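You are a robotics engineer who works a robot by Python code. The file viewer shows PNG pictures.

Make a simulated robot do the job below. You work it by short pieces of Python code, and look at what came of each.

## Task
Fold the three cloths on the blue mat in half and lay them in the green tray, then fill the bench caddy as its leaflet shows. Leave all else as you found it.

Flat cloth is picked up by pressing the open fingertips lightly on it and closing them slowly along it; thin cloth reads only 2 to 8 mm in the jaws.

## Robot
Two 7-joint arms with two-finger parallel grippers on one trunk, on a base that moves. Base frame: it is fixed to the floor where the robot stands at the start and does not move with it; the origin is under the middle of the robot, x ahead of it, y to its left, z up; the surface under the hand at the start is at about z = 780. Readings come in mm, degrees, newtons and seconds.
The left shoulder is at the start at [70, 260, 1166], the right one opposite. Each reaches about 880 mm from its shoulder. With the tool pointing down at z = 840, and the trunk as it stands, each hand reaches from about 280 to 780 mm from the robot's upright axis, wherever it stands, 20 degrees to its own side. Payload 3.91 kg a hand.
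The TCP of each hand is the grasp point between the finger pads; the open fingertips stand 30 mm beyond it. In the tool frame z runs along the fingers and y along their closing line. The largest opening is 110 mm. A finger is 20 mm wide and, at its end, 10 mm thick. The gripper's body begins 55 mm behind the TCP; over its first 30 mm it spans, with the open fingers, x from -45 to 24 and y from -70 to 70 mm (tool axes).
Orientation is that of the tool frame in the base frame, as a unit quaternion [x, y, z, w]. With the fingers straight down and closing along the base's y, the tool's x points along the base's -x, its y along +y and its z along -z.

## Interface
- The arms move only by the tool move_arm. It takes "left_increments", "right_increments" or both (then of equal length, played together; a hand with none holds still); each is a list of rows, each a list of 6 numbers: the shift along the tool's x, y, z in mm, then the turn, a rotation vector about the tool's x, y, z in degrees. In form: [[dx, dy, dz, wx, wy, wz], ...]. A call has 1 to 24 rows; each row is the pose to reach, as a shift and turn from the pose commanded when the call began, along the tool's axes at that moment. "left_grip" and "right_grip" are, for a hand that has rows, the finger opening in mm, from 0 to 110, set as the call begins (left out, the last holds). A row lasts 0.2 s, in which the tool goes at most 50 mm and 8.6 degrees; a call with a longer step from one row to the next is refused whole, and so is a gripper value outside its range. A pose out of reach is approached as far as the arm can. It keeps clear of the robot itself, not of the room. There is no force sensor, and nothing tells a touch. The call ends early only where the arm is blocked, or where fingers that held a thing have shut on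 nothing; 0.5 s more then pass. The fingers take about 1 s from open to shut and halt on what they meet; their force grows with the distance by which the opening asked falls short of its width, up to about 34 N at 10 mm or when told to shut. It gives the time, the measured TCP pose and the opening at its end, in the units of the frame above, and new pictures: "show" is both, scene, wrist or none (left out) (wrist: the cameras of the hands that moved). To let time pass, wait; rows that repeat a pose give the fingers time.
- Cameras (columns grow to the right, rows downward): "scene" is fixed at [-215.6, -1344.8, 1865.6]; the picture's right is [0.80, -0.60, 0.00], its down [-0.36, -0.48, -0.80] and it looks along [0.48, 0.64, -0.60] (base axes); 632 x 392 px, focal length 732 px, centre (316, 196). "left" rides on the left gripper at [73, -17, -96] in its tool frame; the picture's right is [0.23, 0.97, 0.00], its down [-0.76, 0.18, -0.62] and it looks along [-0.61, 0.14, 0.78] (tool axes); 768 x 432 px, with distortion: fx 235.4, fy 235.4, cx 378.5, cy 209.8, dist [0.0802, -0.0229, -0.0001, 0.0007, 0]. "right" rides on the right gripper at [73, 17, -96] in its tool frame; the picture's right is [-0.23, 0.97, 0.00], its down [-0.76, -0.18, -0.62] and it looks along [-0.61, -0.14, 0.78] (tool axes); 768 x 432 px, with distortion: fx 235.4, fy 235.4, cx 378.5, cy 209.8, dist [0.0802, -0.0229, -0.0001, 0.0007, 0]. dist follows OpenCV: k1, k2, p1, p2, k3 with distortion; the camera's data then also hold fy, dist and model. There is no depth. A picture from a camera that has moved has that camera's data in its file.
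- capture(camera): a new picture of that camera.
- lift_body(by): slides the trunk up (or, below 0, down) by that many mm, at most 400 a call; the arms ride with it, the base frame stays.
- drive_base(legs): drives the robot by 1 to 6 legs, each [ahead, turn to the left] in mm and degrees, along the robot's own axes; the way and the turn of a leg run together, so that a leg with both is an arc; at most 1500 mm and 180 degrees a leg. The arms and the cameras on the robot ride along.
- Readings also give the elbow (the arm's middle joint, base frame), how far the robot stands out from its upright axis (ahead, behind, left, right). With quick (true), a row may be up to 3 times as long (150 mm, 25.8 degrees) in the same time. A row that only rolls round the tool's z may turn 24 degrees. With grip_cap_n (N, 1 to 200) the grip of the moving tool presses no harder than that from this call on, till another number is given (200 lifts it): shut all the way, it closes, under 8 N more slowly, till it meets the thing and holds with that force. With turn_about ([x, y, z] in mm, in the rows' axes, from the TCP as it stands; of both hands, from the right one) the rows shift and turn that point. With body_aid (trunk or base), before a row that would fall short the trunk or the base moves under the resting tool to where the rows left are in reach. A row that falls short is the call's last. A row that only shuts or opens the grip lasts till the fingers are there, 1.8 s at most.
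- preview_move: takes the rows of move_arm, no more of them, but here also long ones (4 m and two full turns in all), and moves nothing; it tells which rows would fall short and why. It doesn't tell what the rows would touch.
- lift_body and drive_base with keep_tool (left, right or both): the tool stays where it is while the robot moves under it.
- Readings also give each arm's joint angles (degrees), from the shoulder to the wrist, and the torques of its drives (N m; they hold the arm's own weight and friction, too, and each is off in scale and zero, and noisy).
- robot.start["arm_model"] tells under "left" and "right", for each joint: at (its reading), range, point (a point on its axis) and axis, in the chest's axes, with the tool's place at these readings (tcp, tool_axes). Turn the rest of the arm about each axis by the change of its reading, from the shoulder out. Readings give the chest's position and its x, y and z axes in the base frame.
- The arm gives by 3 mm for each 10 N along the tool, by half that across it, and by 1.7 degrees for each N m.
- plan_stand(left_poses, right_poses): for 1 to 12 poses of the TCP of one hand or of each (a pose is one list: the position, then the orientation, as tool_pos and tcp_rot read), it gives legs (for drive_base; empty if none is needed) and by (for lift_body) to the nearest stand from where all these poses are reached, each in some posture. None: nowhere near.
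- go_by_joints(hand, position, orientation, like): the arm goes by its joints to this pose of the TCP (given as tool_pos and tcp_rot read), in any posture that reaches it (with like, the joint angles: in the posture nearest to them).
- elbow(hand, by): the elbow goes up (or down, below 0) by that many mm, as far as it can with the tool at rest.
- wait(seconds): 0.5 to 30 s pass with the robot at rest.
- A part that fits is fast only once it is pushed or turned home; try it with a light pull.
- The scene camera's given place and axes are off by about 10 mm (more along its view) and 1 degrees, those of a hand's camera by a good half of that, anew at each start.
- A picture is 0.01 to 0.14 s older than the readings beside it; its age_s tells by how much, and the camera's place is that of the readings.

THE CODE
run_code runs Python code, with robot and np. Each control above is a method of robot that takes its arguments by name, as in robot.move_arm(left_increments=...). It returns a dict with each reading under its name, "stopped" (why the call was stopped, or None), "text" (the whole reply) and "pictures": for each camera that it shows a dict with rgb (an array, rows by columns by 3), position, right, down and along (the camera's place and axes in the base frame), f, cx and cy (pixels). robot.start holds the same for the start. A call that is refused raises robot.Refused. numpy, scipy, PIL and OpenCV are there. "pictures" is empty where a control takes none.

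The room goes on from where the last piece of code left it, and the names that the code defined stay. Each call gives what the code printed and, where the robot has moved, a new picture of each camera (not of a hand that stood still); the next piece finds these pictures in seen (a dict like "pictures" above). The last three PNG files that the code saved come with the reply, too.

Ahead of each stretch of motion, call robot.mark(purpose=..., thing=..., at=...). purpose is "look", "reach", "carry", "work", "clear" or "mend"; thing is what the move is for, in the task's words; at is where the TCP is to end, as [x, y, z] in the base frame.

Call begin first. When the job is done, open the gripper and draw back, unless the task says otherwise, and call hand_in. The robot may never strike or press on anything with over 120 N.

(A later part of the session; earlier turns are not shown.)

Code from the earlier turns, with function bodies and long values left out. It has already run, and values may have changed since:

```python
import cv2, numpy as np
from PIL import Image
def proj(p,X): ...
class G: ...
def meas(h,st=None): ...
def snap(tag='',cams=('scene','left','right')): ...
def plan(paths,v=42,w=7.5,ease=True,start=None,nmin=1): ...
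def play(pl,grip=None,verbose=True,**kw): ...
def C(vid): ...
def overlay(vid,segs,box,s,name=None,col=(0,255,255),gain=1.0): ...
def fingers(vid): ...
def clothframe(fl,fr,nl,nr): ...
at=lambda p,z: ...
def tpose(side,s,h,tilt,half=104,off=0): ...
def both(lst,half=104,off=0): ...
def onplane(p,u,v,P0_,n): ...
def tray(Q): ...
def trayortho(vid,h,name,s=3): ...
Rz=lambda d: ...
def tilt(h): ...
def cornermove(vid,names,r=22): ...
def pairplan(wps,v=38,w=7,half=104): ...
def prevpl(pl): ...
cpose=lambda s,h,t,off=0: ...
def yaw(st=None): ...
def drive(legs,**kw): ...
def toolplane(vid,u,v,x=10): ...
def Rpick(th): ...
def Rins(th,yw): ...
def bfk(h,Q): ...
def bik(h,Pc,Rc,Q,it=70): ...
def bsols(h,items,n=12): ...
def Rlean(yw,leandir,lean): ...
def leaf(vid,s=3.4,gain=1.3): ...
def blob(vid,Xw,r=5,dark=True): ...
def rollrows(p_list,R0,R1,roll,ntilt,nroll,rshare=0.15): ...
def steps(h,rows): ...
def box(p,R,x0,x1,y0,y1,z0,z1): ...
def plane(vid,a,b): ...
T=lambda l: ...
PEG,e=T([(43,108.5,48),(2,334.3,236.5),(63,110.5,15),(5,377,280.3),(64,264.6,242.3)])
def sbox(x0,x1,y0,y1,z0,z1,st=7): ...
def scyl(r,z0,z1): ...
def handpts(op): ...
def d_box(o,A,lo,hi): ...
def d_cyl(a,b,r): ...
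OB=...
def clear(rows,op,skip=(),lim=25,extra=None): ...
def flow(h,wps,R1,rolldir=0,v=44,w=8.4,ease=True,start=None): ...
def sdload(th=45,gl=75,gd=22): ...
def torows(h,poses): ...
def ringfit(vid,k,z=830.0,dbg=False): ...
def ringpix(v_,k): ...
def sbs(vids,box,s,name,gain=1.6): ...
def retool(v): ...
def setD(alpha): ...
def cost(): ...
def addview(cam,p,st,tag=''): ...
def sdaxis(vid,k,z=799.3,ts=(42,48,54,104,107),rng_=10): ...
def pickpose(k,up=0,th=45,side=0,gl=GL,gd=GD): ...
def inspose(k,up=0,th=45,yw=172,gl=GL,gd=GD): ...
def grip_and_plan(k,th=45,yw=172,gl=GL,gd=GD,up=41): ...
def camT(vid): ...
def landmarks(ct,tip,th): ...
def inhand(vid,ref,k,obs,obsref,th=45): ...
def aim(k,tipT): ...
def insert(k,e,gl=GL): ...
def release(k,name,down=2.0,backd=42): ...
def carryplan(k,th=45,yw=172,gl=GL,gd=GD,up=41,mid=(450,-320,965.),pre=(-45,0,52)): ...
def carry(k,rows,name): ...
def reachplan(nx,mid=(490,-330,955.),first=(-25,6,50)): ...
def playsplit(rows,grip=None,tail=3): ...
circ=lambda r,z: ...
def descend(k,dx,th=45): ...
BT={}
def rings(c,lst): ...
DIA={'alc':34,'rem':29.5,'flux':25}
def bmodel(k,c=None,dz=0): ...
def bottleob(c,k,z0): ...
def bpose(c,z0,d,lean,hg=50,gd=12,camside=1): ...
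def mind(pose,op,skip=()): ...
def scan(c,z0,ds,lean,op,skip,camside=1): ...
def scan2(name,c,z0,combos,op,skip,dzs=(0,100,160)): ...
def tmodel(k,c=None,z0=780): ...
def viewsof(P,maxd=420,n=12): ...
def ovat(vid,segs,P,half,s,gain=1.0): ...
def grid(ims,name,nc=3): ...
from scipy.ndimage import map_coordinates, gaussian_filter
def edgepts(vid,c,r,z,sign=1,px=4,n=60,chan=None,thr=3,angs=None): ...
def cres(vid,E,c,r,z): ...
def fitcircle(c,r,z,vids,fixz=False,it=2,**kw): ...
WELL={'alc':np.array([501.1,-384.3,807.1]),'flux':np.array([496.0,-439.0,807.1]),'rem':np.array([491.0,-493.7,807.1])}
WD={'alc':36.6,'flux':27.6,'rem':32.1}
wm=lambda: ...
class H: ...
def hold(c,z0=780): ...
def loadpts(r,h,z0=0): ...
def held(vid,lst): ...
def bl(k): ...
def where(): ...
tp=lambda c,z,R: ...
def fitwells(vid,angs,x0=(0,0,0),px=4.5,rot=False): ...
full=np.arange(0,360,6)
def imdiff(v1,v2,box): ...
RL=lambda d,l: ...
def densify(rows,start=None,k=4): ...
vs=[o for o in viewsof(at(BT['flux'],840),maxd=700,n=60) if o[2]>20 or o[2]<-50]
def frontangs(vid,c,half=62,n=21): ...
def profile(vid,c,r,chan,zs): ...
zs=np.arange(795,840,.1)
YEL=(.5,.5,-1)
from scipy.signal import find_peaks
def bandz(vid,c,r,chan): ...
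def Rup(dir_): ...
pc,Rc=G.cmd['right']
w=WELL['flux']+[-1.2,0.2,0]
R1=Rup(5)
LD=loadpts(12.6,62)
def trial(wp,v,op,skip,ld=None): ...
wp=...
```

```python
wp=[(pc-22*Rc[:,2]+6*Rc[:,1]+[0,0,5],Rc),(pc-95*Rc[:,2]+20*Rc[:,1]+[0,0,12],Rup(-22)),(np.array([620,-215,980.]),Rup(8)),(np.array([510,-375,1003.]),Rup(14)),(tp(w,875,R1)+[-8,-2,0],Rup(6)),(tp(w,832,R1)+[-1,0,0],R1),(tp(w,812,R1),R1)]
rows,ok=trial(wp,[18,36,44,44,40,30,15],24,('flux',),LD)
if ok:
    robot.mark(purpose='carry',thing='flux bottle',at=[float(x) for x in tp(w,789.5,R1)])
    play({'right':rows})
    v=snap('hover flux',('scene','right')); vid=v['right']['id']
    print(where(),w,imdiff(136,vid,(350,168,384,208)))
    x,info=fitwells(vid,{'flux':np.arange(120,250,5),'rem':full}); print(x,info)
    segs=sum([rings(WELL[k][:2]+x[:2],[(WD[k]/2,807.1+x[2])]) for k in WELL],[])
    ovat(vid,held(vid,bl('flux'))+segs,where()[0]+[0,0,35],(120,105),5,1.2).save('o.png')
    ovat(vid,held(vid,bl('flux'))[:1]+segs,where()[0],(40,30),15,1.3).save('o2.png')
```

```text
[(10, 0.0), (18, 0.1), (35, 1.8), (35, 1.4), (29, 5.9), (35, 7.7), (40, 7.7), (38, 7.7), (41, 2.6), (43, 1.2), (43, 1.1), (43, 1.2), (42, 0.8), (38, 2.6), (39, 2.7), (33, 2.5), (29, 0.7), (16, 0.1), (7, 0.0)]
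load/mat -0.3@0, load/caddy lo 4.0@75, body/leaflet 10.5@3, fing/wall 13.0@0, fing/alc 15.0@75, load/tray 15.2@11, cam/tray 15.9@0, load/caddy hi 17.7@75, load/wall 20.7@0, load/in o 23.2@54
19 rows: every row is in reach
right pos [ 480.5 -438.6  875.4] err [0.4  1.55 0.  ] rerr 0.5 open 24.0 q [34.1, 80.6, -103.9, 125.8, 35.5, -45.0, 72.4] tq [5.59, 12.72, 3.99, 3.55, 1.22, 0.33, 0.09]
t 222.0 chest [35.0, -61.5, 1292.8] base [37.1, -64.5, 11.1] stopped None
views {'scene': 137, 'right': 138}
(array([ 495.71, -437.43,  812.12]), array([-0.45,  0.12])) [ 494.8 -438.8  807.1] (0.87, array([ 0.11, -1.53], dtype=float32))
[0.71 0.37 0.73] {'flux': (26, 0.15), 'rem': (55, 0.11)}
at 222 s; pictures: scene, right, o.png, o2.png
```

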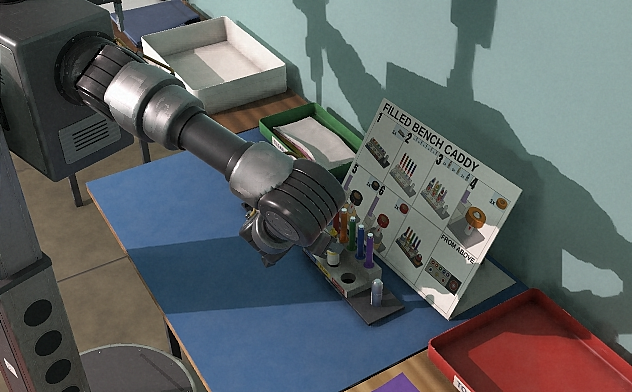

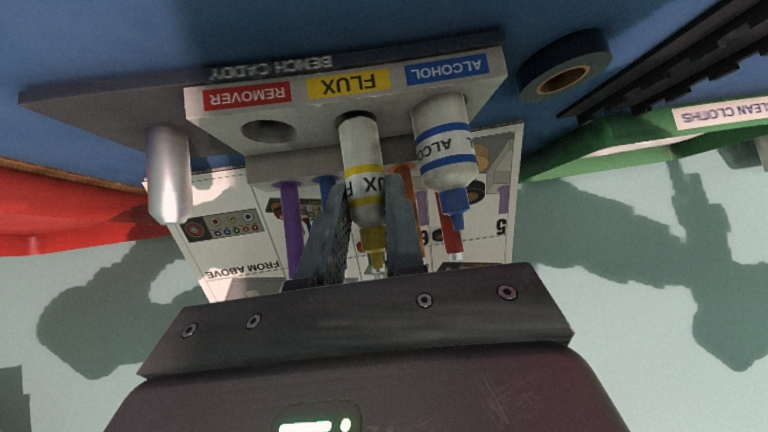

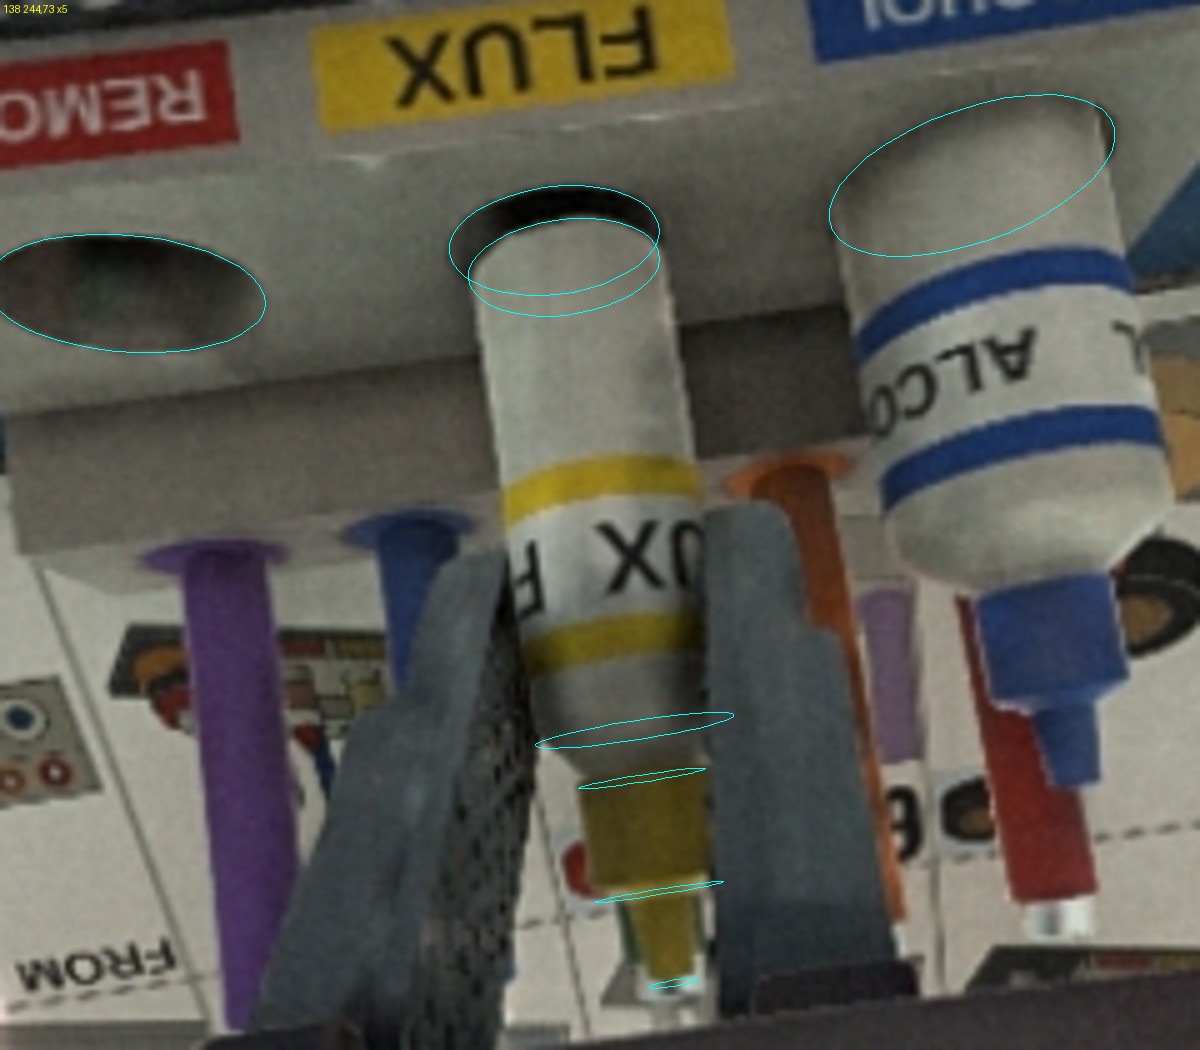

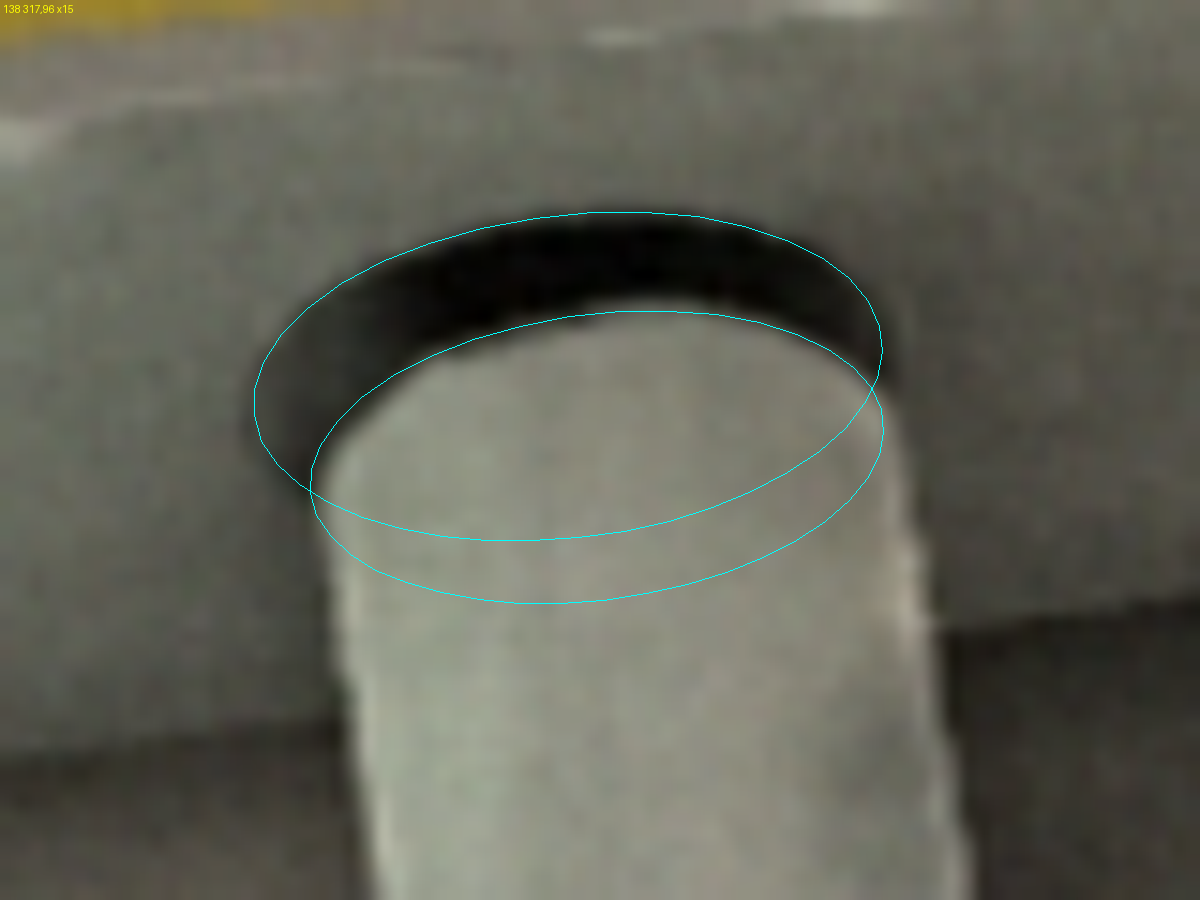

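```python
pc,Rc=G.cmd['right']; d=np.array([0.6,-1.8,0])
play({'right':[(pc+d+[0,0,-0.5],Rc),(pc+d+[0,0,-4],Rc),(pc+d+[0,0,-7.5],Rc)]})
v=snap('feel flux',('right',)); vid=v['right']['id']
print(where(),imdiff(138,vid,(350,168,384,208)))
ovat(vid,held(vid,bl('flux')),where()[0]+[0,0,35],(70,105),5,1.2).save('o.png')
```

```text
right pos [ 480.8 -440.6  868.4] err [0.1  1.35 0.5 ] rerr 0.5 open 24.0 q [33.6, 80.0, -104.0, 124.4, 35.8, -44.3, 72.7] tq [5.09, 11.64, 3.35, 4.08, 1.36, 0.47, 0.08]
t 223.1 chest [35.0, -61.5, 1292.8] base [37.1, -64.5, 11.1] stopped None
views {'right': 139}
(array([ 496.01, -439.45,  805.12]), array([-0.46,  0.16])) (0.99, array([-0.01,  0.06], dtype=float32))
at 223 s; pictures: scene, right, o.png
```

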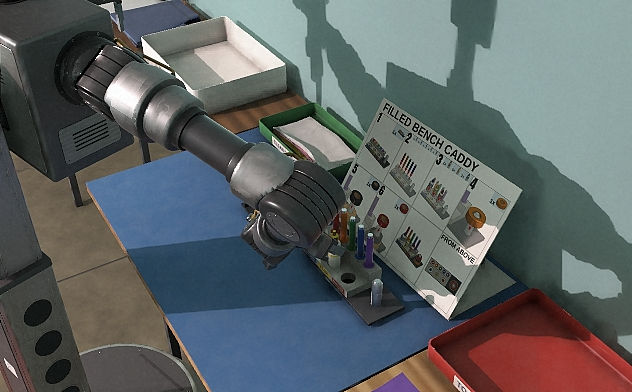

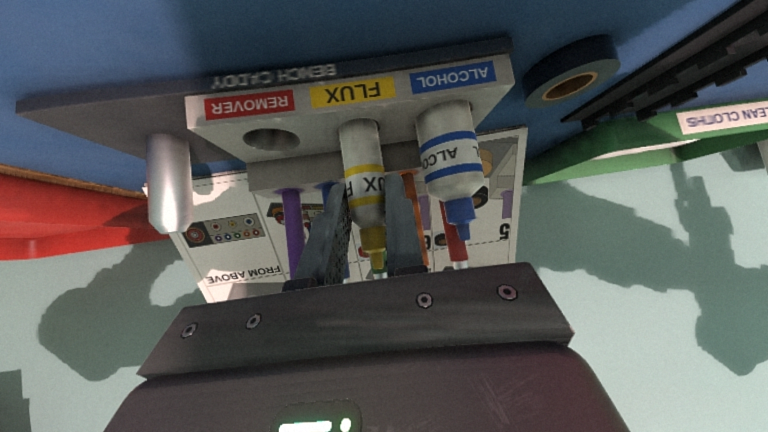

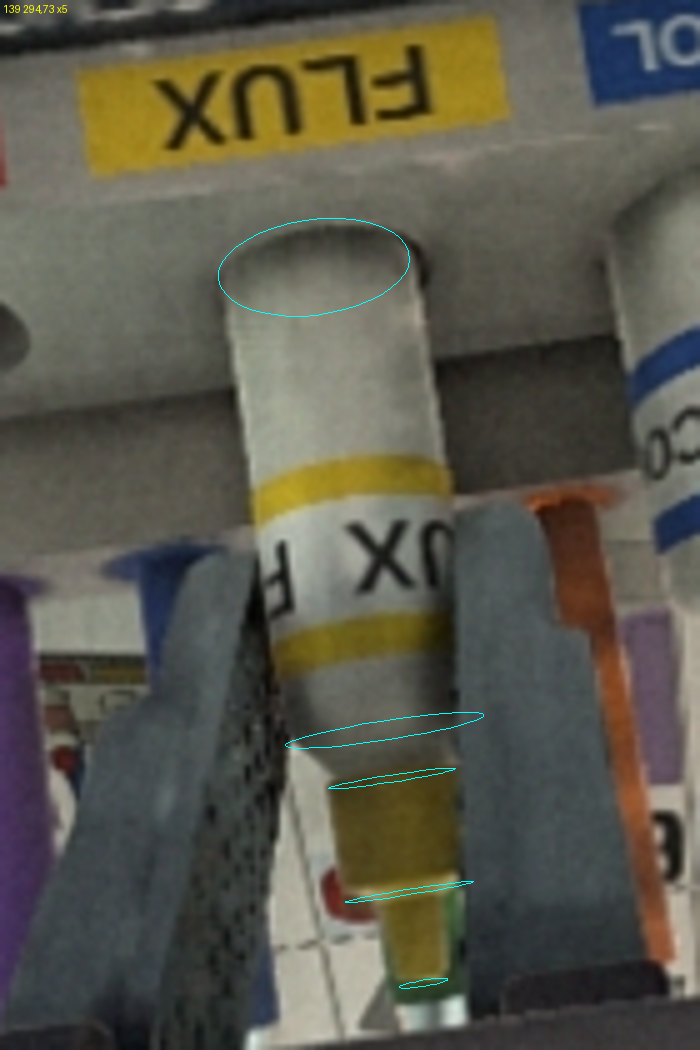

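```python
pc,Rc=G.cmd['right']; d=np.array([0.3,0.5,0])
play({'right':[(pc+d*.7+[0,0,-6],Rc),(pc+d+[0,0,-12],Rc),(pc+d+[0,0,-15.3],Rc)]})
v=snap('down flux',('right',)); vid=v['right']['id']
print(where(),imdiff(138,vid,(350,168,384,208)))
OB['flux']=bottleob((496.2,-438.9),'flux',789.5)
pc,Rc=G.cmd['right']
pgR,RgR=bpose(BT['rem'],780,50,35,51,19); preR=pgR-55*RgR[:,2]
wp=[(pc-30*Rc[:,2]+[0,0,4],Rc),(np.array([460,-441,930.]),RL(10,27)),(np.array([490,-330,935.]),RL(24,18)),(np.array([480,-130,935.]),RL(40,27)),(preR-45*RgR[:,2]+[0,-15,-8],RL(49,34)),(preR,RgR)]
rows,ok=trial(wp,[24,34,44,44,44,26],34,())
print(clear(densify(rows)[12:],34,lim=25))
```

```text
right pos [ 481.  -440.1  853.9] err [0.   1.35 1.3 ] rerr 0.6 open 24.0 q [32.3, 78.1, -104.2, 122.0, 37.4, -43.4, 72.4] tq [4.29, 11.58, 2.6, 3.38, 0.84, 0.17, -0.02]
t 224.0 chest [34.9, -61.5, 1292.9] base [37.1, -64.5, 11.1] stopped None
views {'right': 140}
(array([ 496.32, -438.93,  790.65]), array([-0.56,  0.11])) (0.99, array([0.05, 0.06], dtype=float32))
[(13, 0.0), (22, 0.4), (25, 7.8), (24, 7.8), (20, 7.3), (43, 5.4), (43, 4.7), (43, 4.3), (43, 4.0), (43, 3.6), (43, 3.6), (43, 3.8), (43, 2.3), (43, 2.1), (43, 2.2), (43, 2.8), (32, 2.2), (25, 0.7), (11, 0.3)]
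fing/flux 3.0@3, fing/alc 11.4@0, fing/rem 15.6@75, fing/caddy hi 17.3@0, fing/caddy lo 17.7@0, fing/in b 23.8@0
19 rows: every row is in reach
fing/flux 11.4@0, fing/rem 15.6@63, fing/alc 16.6@13
at 224 s; pictures: scene, right
```

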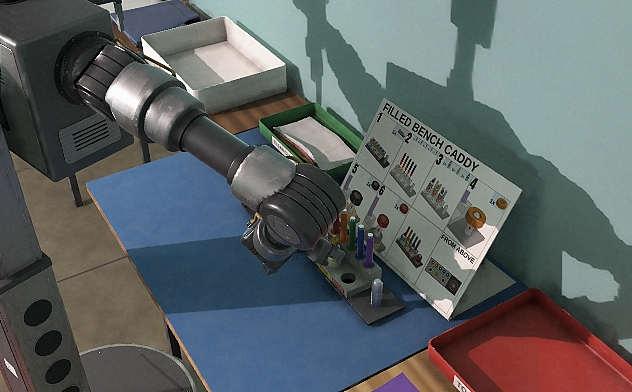

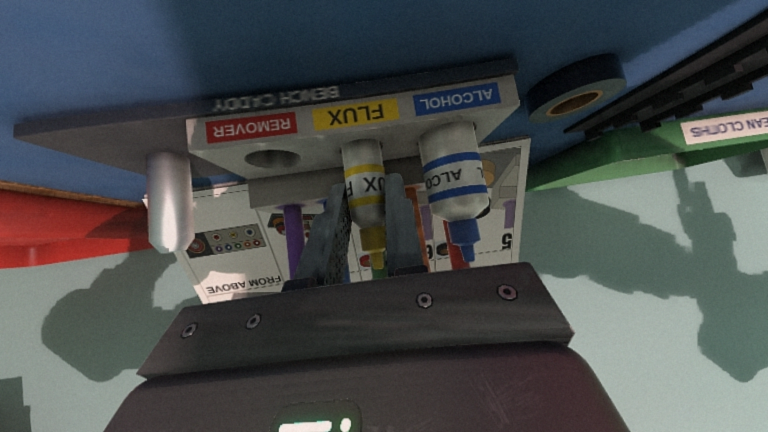

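```python
print(clear([(pc+[0,1.3,0],Rc)]+densify(rows),42,lim=20))
robot.mark(purpose='clear',thing='flux bottle',at=[460.,-441.,930.])
play({'right':[G.cmd['right']]},grip={'right':41})
robot.mark(purpose='reach',thing='remover bottle',at=[float(x) for x in pgR])
play({'right':rows})
v=snap('pre rem',('scene','right')); vid=v['right']['id']
ovat(vid,bmodel('rem')+fingers(vid),at(BT['rem'],830),(90,90),5.5,1.0).save('o.png')
Image.fromarray(v['scene']['rgb']).crop((160,80,440,340)).resize((1120,1040),Image.BICUBIC).save('s.png')
vs=[o for o in viewsof(at(BT['rem'],840),maxd=500,n=60)]; print(vs)
```

```text
fing/alc 6.1@0, fing/flux 7.0@4, fing/caddy hi 13.7@0, fing/caddy lo 16.1@0, fing/rem 18.5@76
right pos [ 481.  -440.2  852.3] err [ 0.    1.25 -0.3 ] rerr 0.6 open 41.0 q [32.2, 77.9, -104.2, 121.8, 37.6, -43.4, 72.3] tq [5.6, 12.41, 3.45, 3.49, 1.2, 0.41, 0.09]
t 224.5 chest [35.2, -61.7, 1292.8] base [37.1, -64.5, 11.1] stopped None
right pos [474.4  91.3 892.3] err [3.12 1.36 0.68] rerr 0.5 open 41.0 q [72.1, 4.3, -105.0, 103.2, -52.3, -49.9, 134.5] tq [18.96, -2.38, 7.5, 2.21, 0.87, -0.27, -0.02]
t 229.3 chest [34.9, -61.3, 1292.3] base [37.1, -64.5, 11.1] stopped None
views {'scene': 141, 'right': 142}
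[(188, 142, 41, 27, [373, 167]), (225, 128, 76, 22, [678, 87]), (232, 4, 22, 52, [172, 74]), (232, 6, 22, 52, [171, 74]), (279, 21, 22, 59, [215, 63]), (280, 51, 145, 51, [585, 207]), (280, 72, 146, 51, [585, 207]), (281, 30, 145, 50, [586, 208]), (353, 1, 54, 56, [474, 158]), (391, 73, 105, 33, [568, 291]), (392, 31, 105, 32, [567, 291]), (392, 52, 105, 33, [569, 291]), (411, 22, 55, 36, [318, 265]), (445, 42, 72, 43, [415, 254])]
at 229 s; pictures: scene, right, o.png, s.png
```

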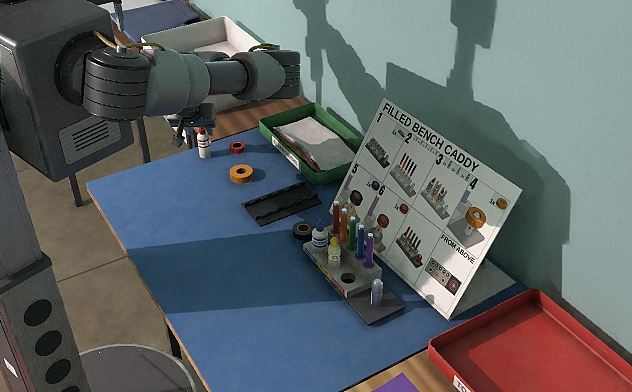

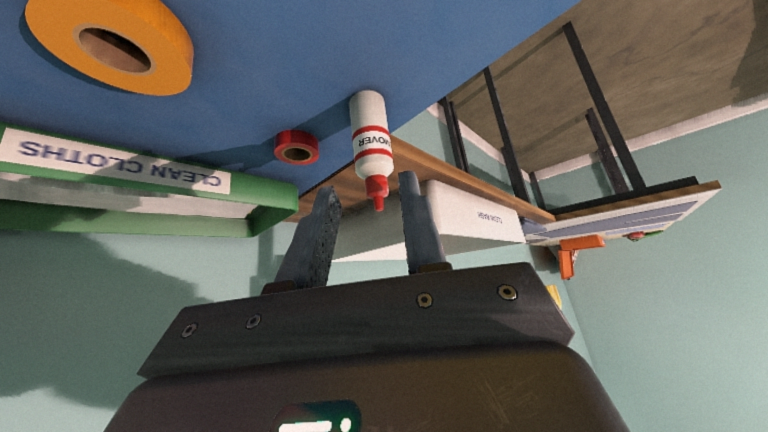

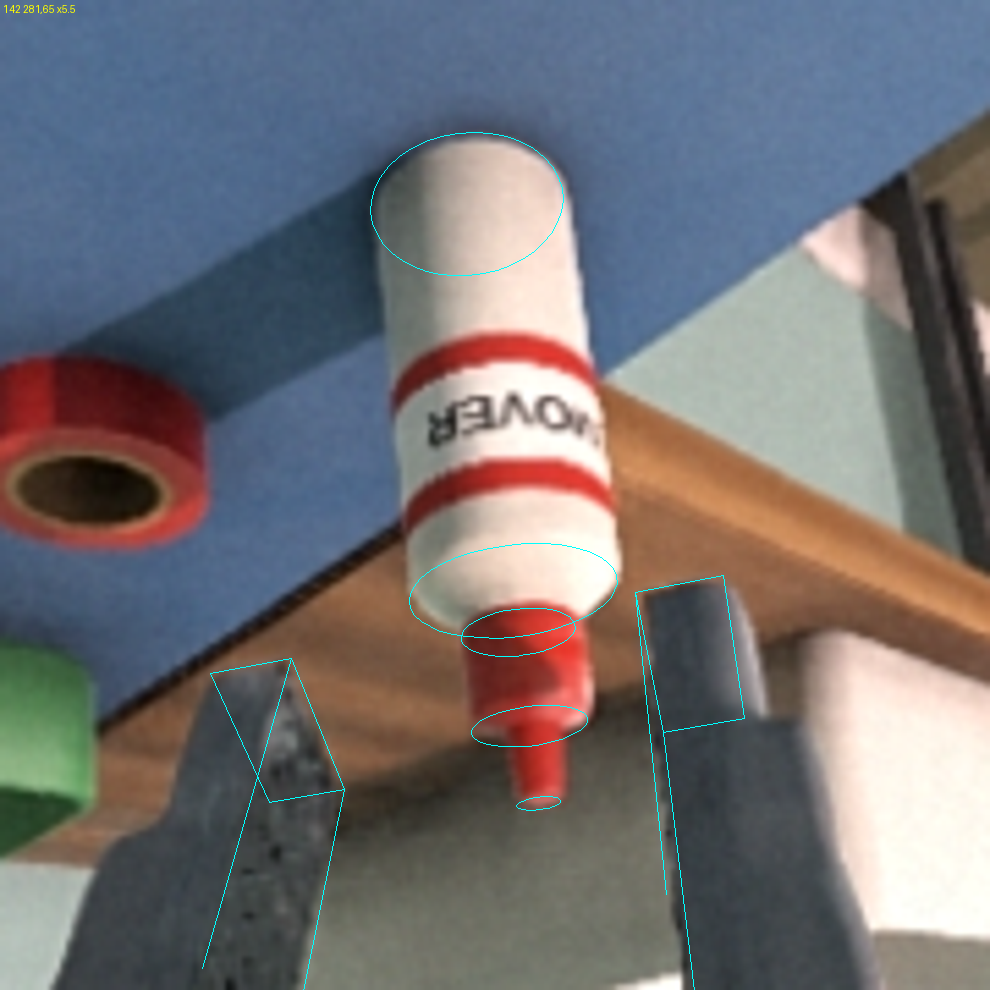

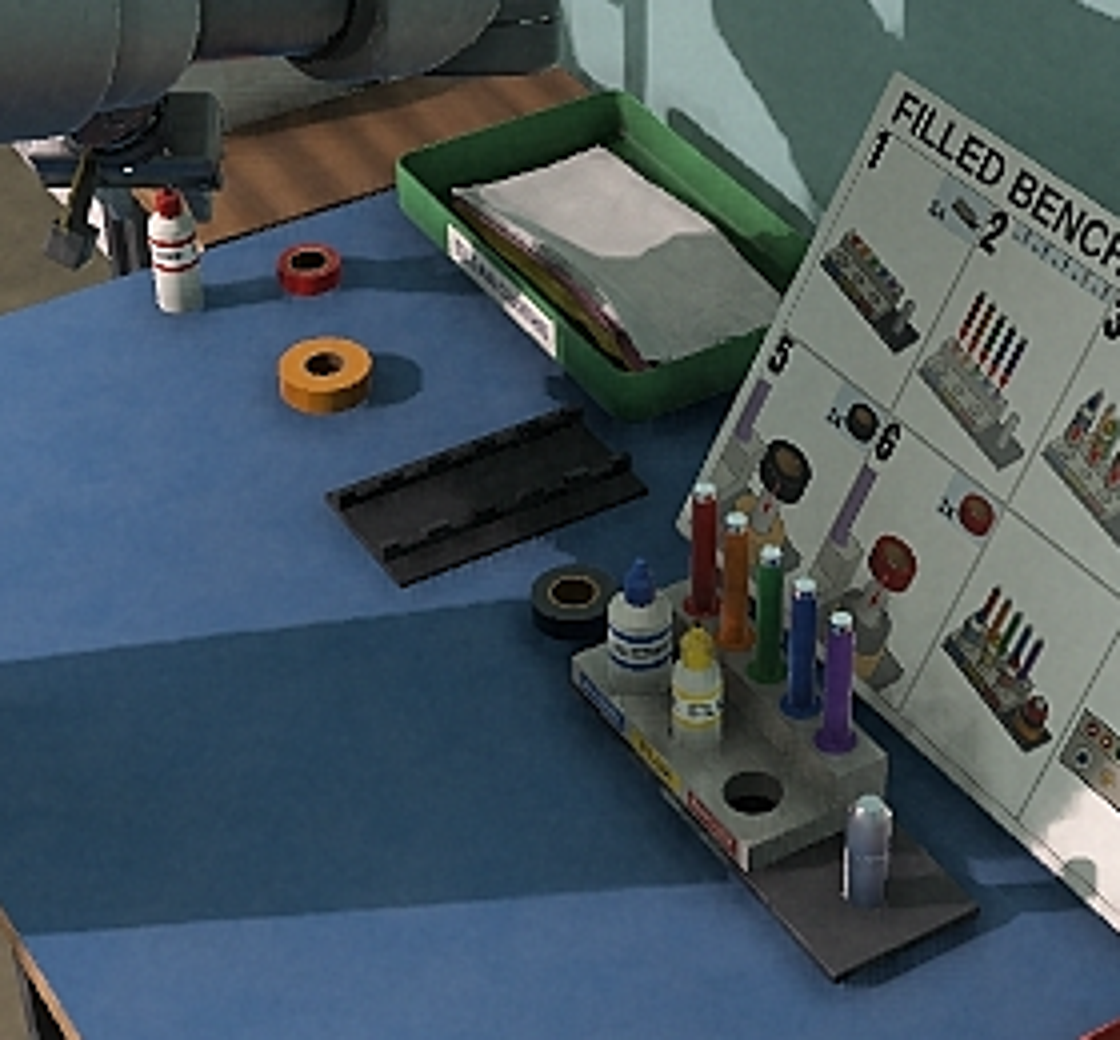

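```python
BT['rem'][:2]+=0.25*RgR[:2,1]
pgR,RgR=bpose(BT['rem'],780,50,35,51,19); pg=pgR-np.array([2.7,1.4,0.7])
rows=[(pg-t*RgR[:,2],RgR) for t in (43,26,9,0)]
print(steps('right',rows),clear(densify(rows),41,lim=20))
play({'right':rows})
p,R=meas('right'); lat=(at(BT['rem'],830)-p)@R[:,1]; print('lateral offset',lat)
if abs(lat)<1.5 and not G.st['stopped']:
    play({'right':[G.cmd['right']]},grip={'right':0},grip_cap_n=13)
    v=snap('grip rem',('right',)); vid=v['right']['id']
    ovat(vid,bmodel('rem'),at(BT['rem'],830),(70,95),5.5,1.0).save('o.png')
grid([ovat(i,bmodel('rem'),at(BT['rem'],835),(45,45),6,1.3) for i in (51,72,30,4,21,1)],'a.png',3)
```

```text
[(11, 0.0), (17, 0.0), (17, 0.0), (9, 0.0)] fing/rem 4.3@15
right pos [491.8 114.6 846.4] err [3.13 1.73 0.54] rerr 0.5 open 41.0 q [68.0, 2.1, -108.1, 91.8, -39.9, -46.8, 121.8] tq [18.69, -3.03, 6.89, 1.94, 1.01, -0.17, 0.06]
t 230.5 chest [35.1, -61.1, 1292.3] base [37.1, -64.5, 11.1] stopped None
lateral offset 0.2407574800080612
right pos [491.8 114.3 846.5] err [3.13 1.43 0.64] rerr 0.4 open 28.6 q [68.0, 2.2, -108.0, 91.8, -39.9, -46.8, 121.7] tq [19.27, -4.03, 6.85, 2.7, 0.92, -0.08, 0.05]
t 232.1 chest [35.0, -61.1, 1292.3] base [37.1, -64.5, 11.1] stopped None
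views {'right': 143}
at 232 s; pictures: scene, right, o.png, a.png
```

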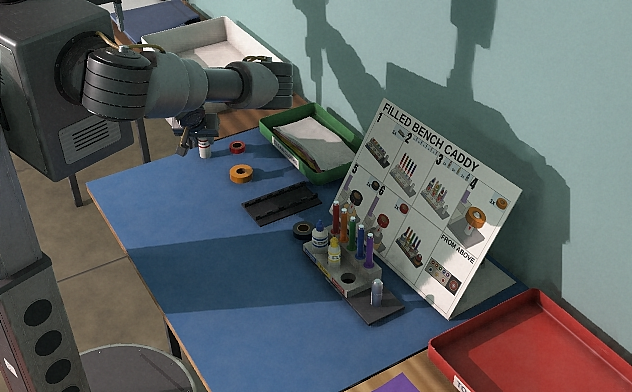

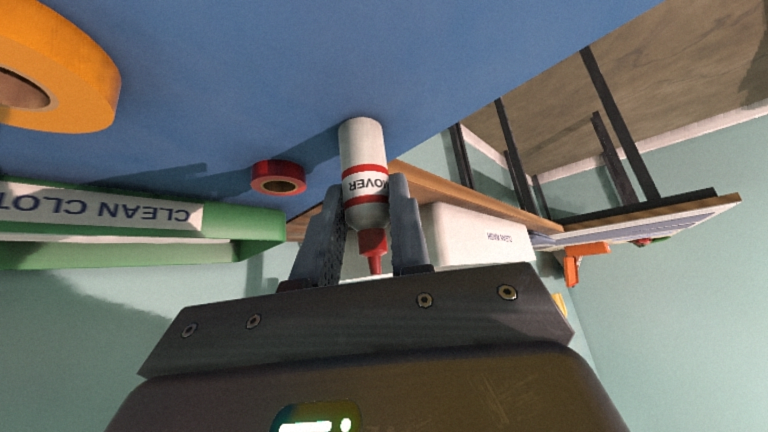

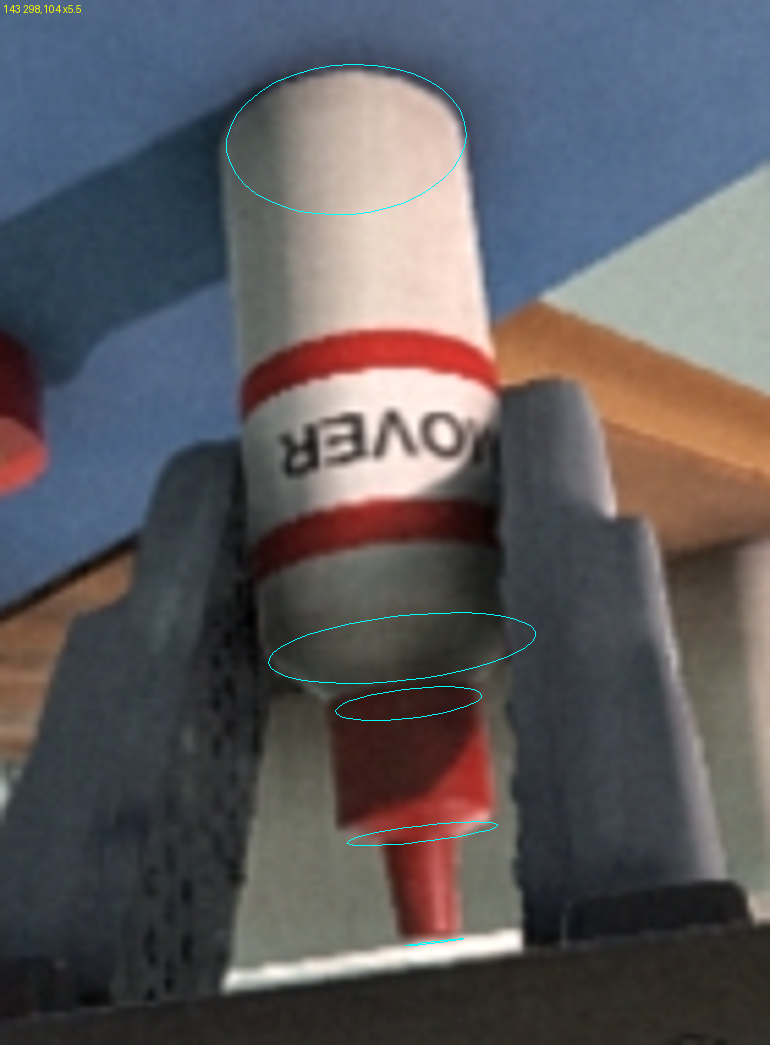

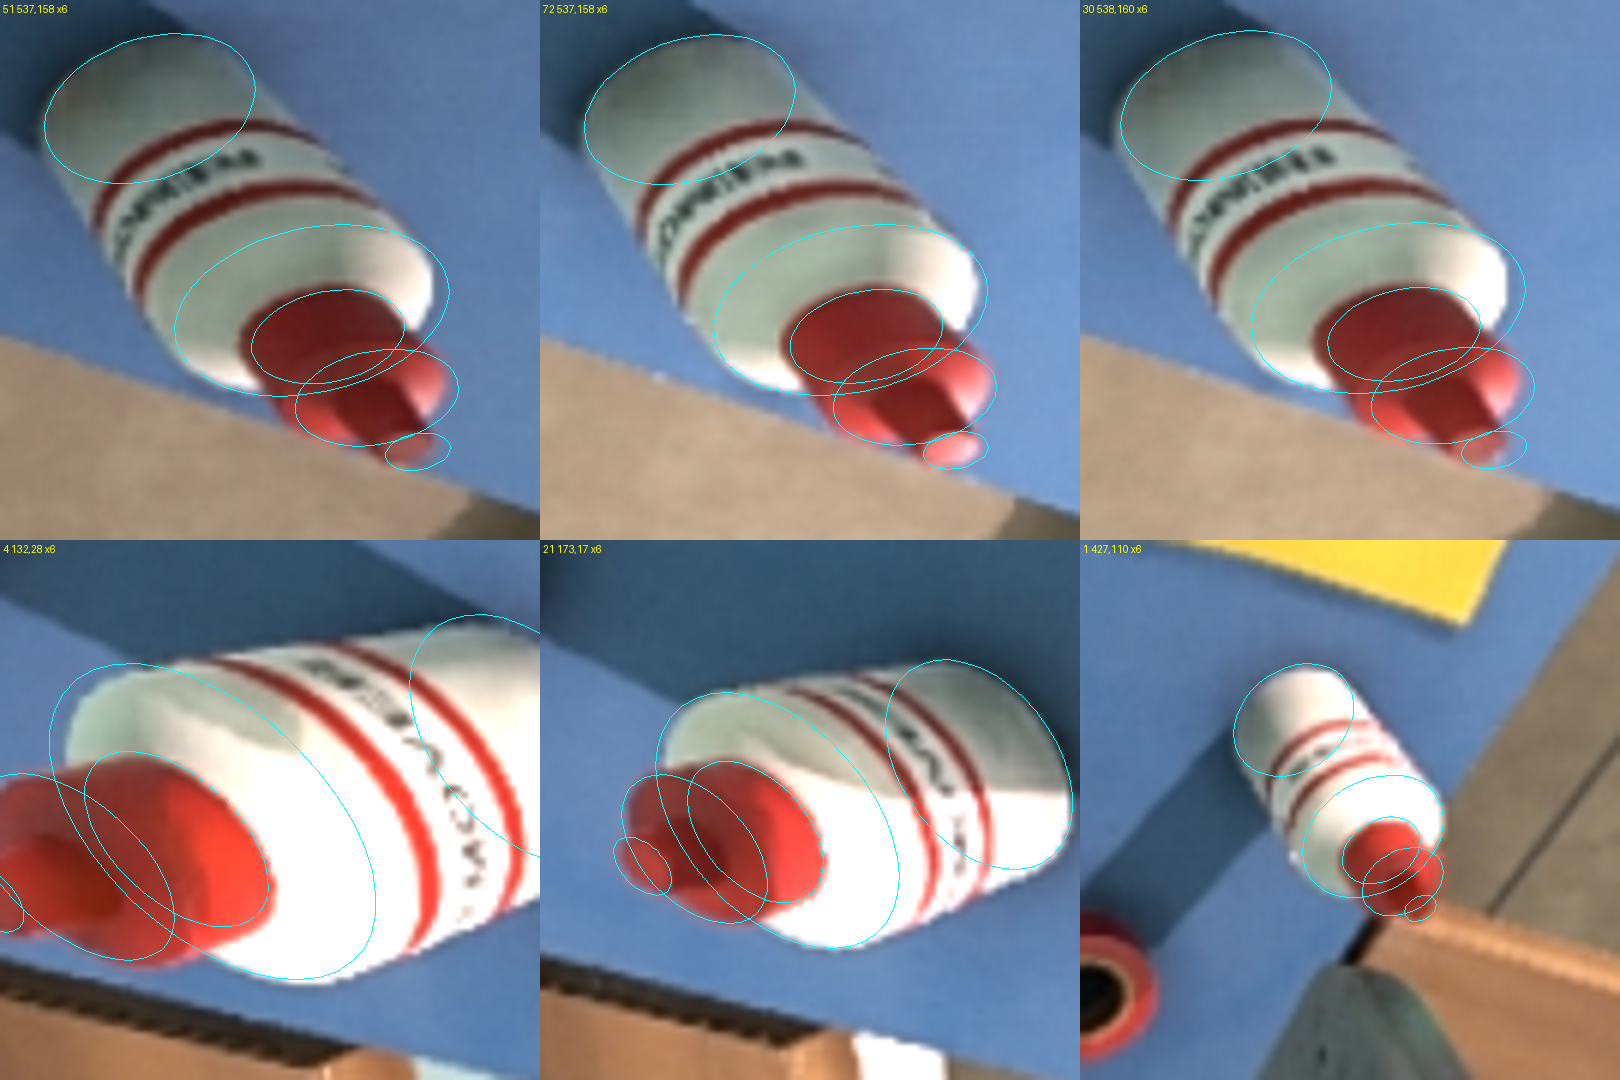

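```python
BT['rem'][:2]+=0.5*np.array([.64,.77]); DIA['rem']=30
hold(BT['rem']); H.b[1]=H.b[1]-0.1; print(H.b,H.a)
pc,Rc=G.cmd['right']; w=WELL['rem']+[-0.2,-1.0,0]
R1=Rup(10); LD=loadpts(15,64)
wp=[(pc+[0,-3,28],Rc),(np.array([515,-120,925.]),Rup(40)),(np.array([510,-320,975.]),Rup(28)),(np.array([487,-450,972.]),Rup(16)),(tp(w,865,R1)+[-4,0,0],Rup(10)),(tp(w,830,R1)+[-1,0,0],R1),(tp(w,812,R1),R1)]
rows,ok=trial(wp,[26,44,44,44,36,30,15],29,('rem',),LD)
```

```text
[29.22  0.6  60.76] [-0.58 -0.01 -0.82]
[(14, 0.0), (28, 1.8), (43, 1.9), (43, 1.4), (43, 1.3), (43, 1.3), (43, 1.5), (43, 2.2), (43, 2.3), (43, 2.3), (43, 2.5), (43, 2.9), (43, 3.2), (43, 3.5), (43, 4.6), (35, 3.2), (34, 3.4), (29, 0.0), (18, 0.0), (7, 0.0)]
load/mat 2.7@0, load/caddy lo 4.0@79, load/flux 10.9@62, load/in r 14.1@53, load/caddy hi 14.1@79, load/in o 16.0@55, fing/flux 17.4@79, load/in g 19.9@58, fing/in p 20.0@79, load/alc 20.9@56, load/in b 24.1@62, load/in p 24.3@79
20 rows: every row is in reach
at 232 s; pictures: scene
```

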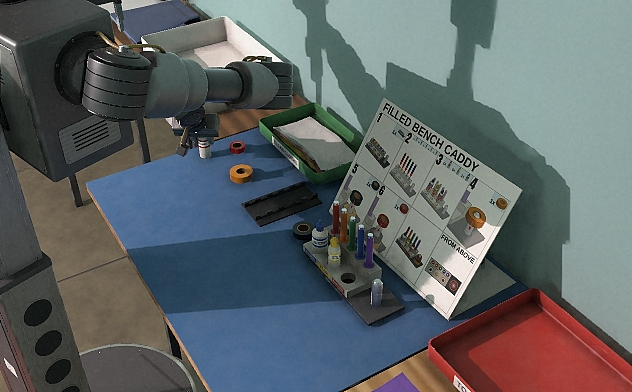

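```python
wp=[(pc+[0,-3,28],Rc),(np.array([515,-120,925.]),Rup(40)),(np.array([505,-320,983.]),Rup(28)),(np.array([482,-466,978.]),Rup(16)),(tp(w,865,R1)+[-4,-1,0],Rup(10)),(tp(w,830,R1)+[-1,0,0],R1),(tp(w,812,R1),R1)]
rows,ok=trial(wp,[26,44,44,44,36,30,15],29,('rem',),LD)
if ok:
    robot.mark(purpose='carry',thing='remover bottle',at=[float(x) for x in tp(w,789.5,R1)])
    play({'right':rows})
    v=snap('hover rem',('scene','right')); vid=v['right']['id']
    print(where(),WELL['rem'],imdiff(143,vid,(346,162,386,205)))
    x,info=fitwells(vid,{'rem':np.arange(115,260,4)}); print(x,info)
    ovat(vid,held(vid,bl('rem'))+wm()+rings(PEG,[(5,852.8),(10,843),(10,789)]),where()[0]+[0,0,35],(200,105),3.5,1.2).save('o.png')
    ovat(vid,held(vid,bl('rem'))[:1]+wm(),where()[0],(40,30),15,1.3).save('o2.png')
```

```text
[(14, 0.0), (29, 1.8), (43, 1.9), (43, 1.4), (43, 1.3), (43, 1.4), (43, 1.6), (43, 2.3), (43, 2.3), (43, 2.4), (43, 2.6), (43, 2.9), (43, 2.9), (43, 3.0), (43, 3.7), (36, 4.5), (35, 3.5), (30, 0.2), (18, 0.0), (7, 0.0)]
load/mat 2.7@0, load/caddy lo 4.0@79, load/caddy hi 14.1@79, fing/flux 17.4@79, load/flux 19.1@62, load/in r 19.1@52, load/in o 19.9@55, fing/in p 20.0@79, load/in g 22.6@58, load/in p 24.3@79
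20 rows: every row is in reach
STOPPED clock: 235.5
left_tool_pos: [348.7, 330.9, 1119.0]
left_tcp_rot: [-0.677, 0.736, -0.001, 0.002]
left_opening: 109.7
left_joint angles: [126.2, 51.3, -117.8, 137.4, -74.9, 15.5, -113.2]
left_joint torques: [12.07, -6.0, 6.14, -1.35, -0.08, 0.04, 0.13]
left_elbow: [213.0, 522.0, 1433.0]
right_tool_pos: [514.3, -179.1, 944.9]
right_tcp_rot: [-0.303, 0.903, 0.093, 0.29]
right_opening: 0.0
right_joint angles: [77.2, 47.4, -105.8, 132.8, -48.1, -51.1, 129.7]
right_joint torques: [14.67, 1.19, 6.22, 2.61, 0.82, -0.25, -0.03]
right_elbow: [467.0, -505.0, 1223.0]
right joints allow a turn about the tool's z of: [40.0, -300.0]
trunk travel left (down, up): [-803.0, 137.0]
robot x, y, heading: [37.1, -64.5, 11.1]
stands out: [480.0, 280.0, 620.0, 590.0]
chest position: [35.0, -61.4, 1292.8]
chest axes: [[0.9814, 0.1922, -0.0001], [-0.1922, 0.9814, 0.0], [0.0002, 0.0, 1.0]]
stopped in row 9 (right hand): the held thing left the tool; the commanded pose is now the measured one
right pos [ 514.3 -179.1  944.9] err [0. 0. 0.] rerr 0.0 open 0.0 q [77.2, 47.4, -105.8, 132.8, -48.1, -51.1, 129.7] tq [14.67, 1.19, 6.22, 2.61, 0.82, -0.25, -0.03]
t 235.5 chest [35.0, -61.4, 1292.8] base [37.1, -64.5, 11.1] stopped stopped in row 9 (right hand): the held thing left the tool; the commanded pose is now the measured one
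views {'scene': 144, 'right': 145}
(array([ 523.39, -172.15,  878.46]), array([-0.31, -0.08])) [ 491.  -493.7  807.1] (0.53, array([28.48, -6.91], dtype=float32))
numpy/_core/fromnumeric.py:3860: RuntimeWarning: Mean of empty slice.
  return _methods._mean(a, axis=axis, dtype=dtype,
numpy/_core/_methods.py:144: RuntimeWarning: invalid value encountered in scalar divide
  ret = ret.dtype.type(ret / rcount)
[0. 0. 0.] {'rem': (0, nan)}
at 235 s; pictures: scene, right, o.png, o2.png
```

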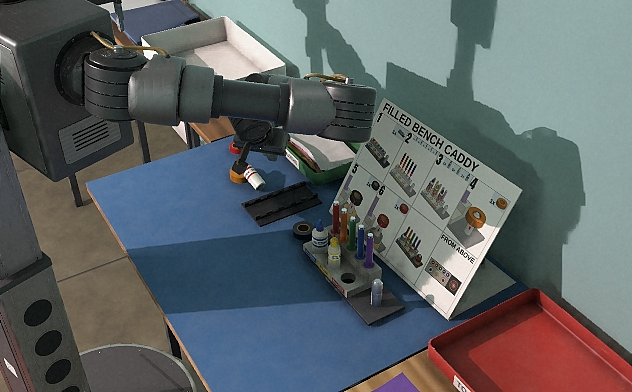

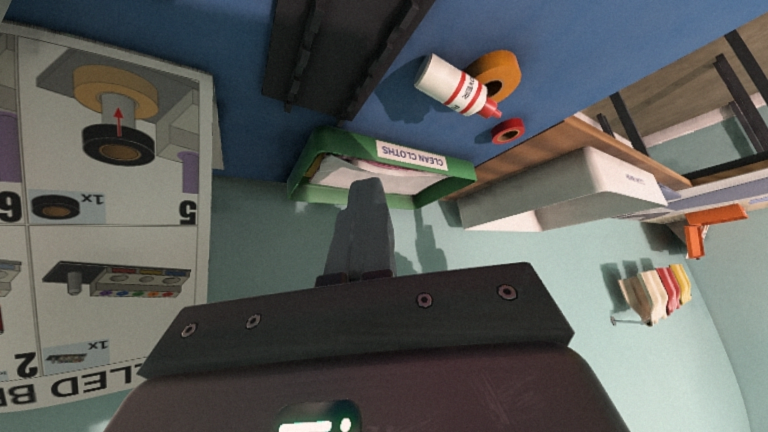

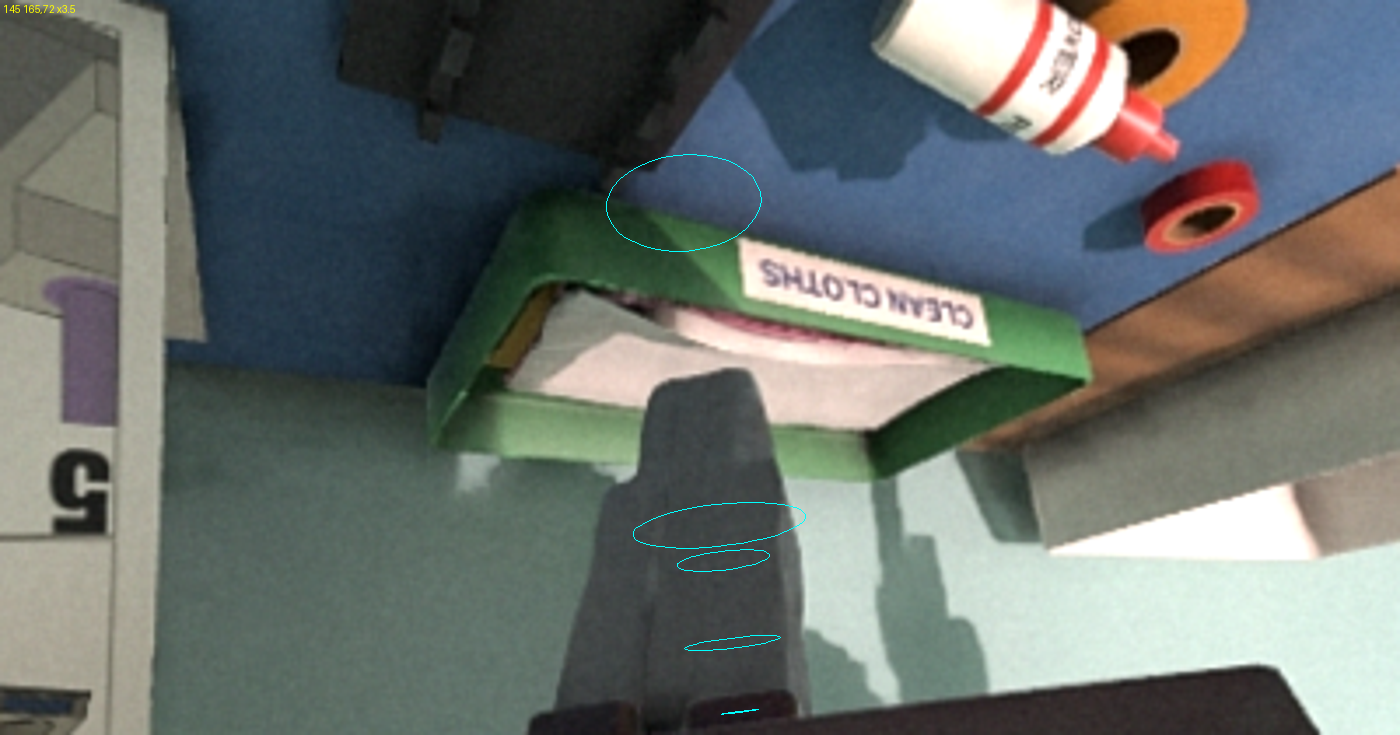

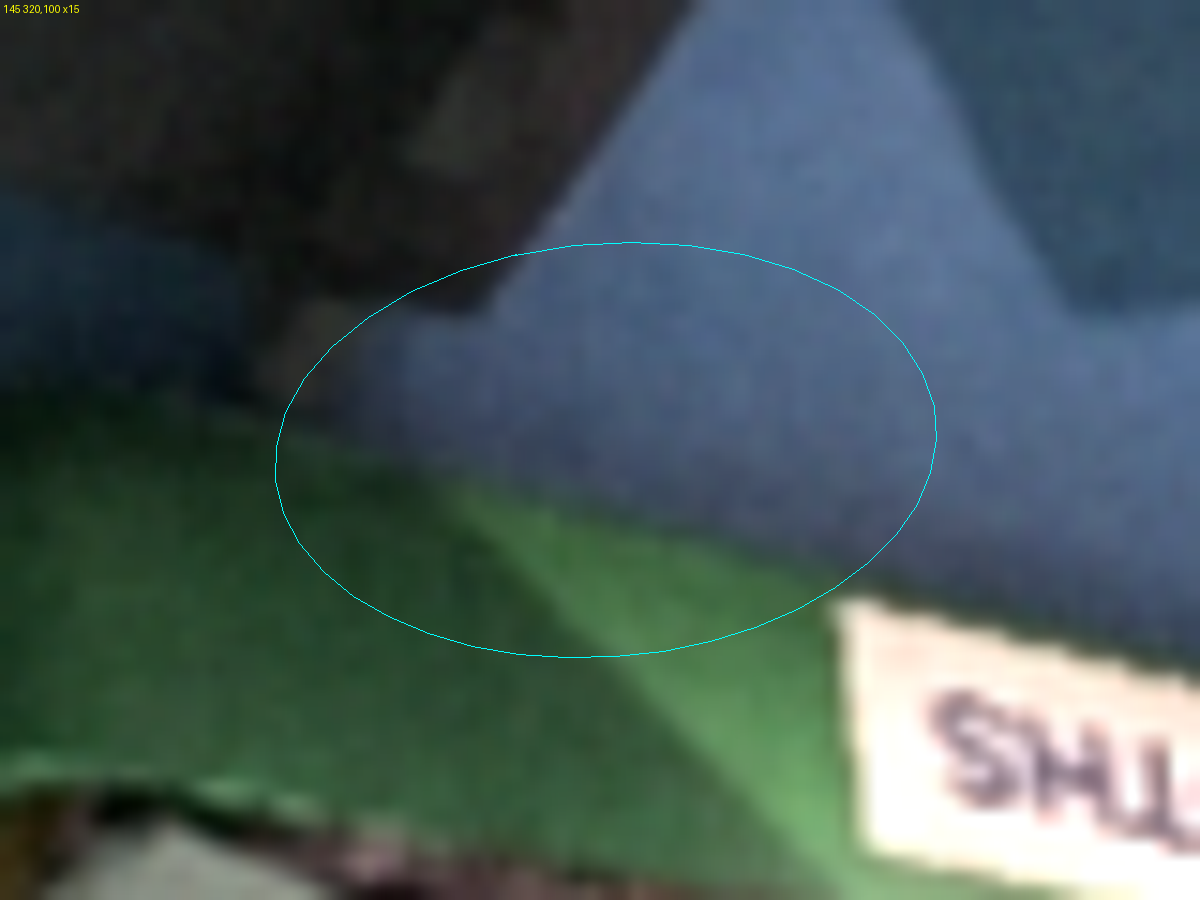

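```python
v=snap('fallen')
vs,vl,vr=[v[c]['id'] for c in ('scene','left','right')]
overlay(vr,tmodel('org')+tmodel('red'),(380,30,550,160),8,'a.png')
overlay(vs,tmodel('org'),(215,150,295,210),16,'b.png')
Image.fromarray(v['left']['rgb']).resize((1536,864),Image.BICUBIC).save('l.png')
print(imdiff(145,vr,(410,45,510,125)))
```

```text
views {'scene': 146, 'left': 147, 'right': 148}
(1.0, array([ 0.  , -0.01], dtype=float32))
at 235 s; pictures: a.png, b.png, l.png
```

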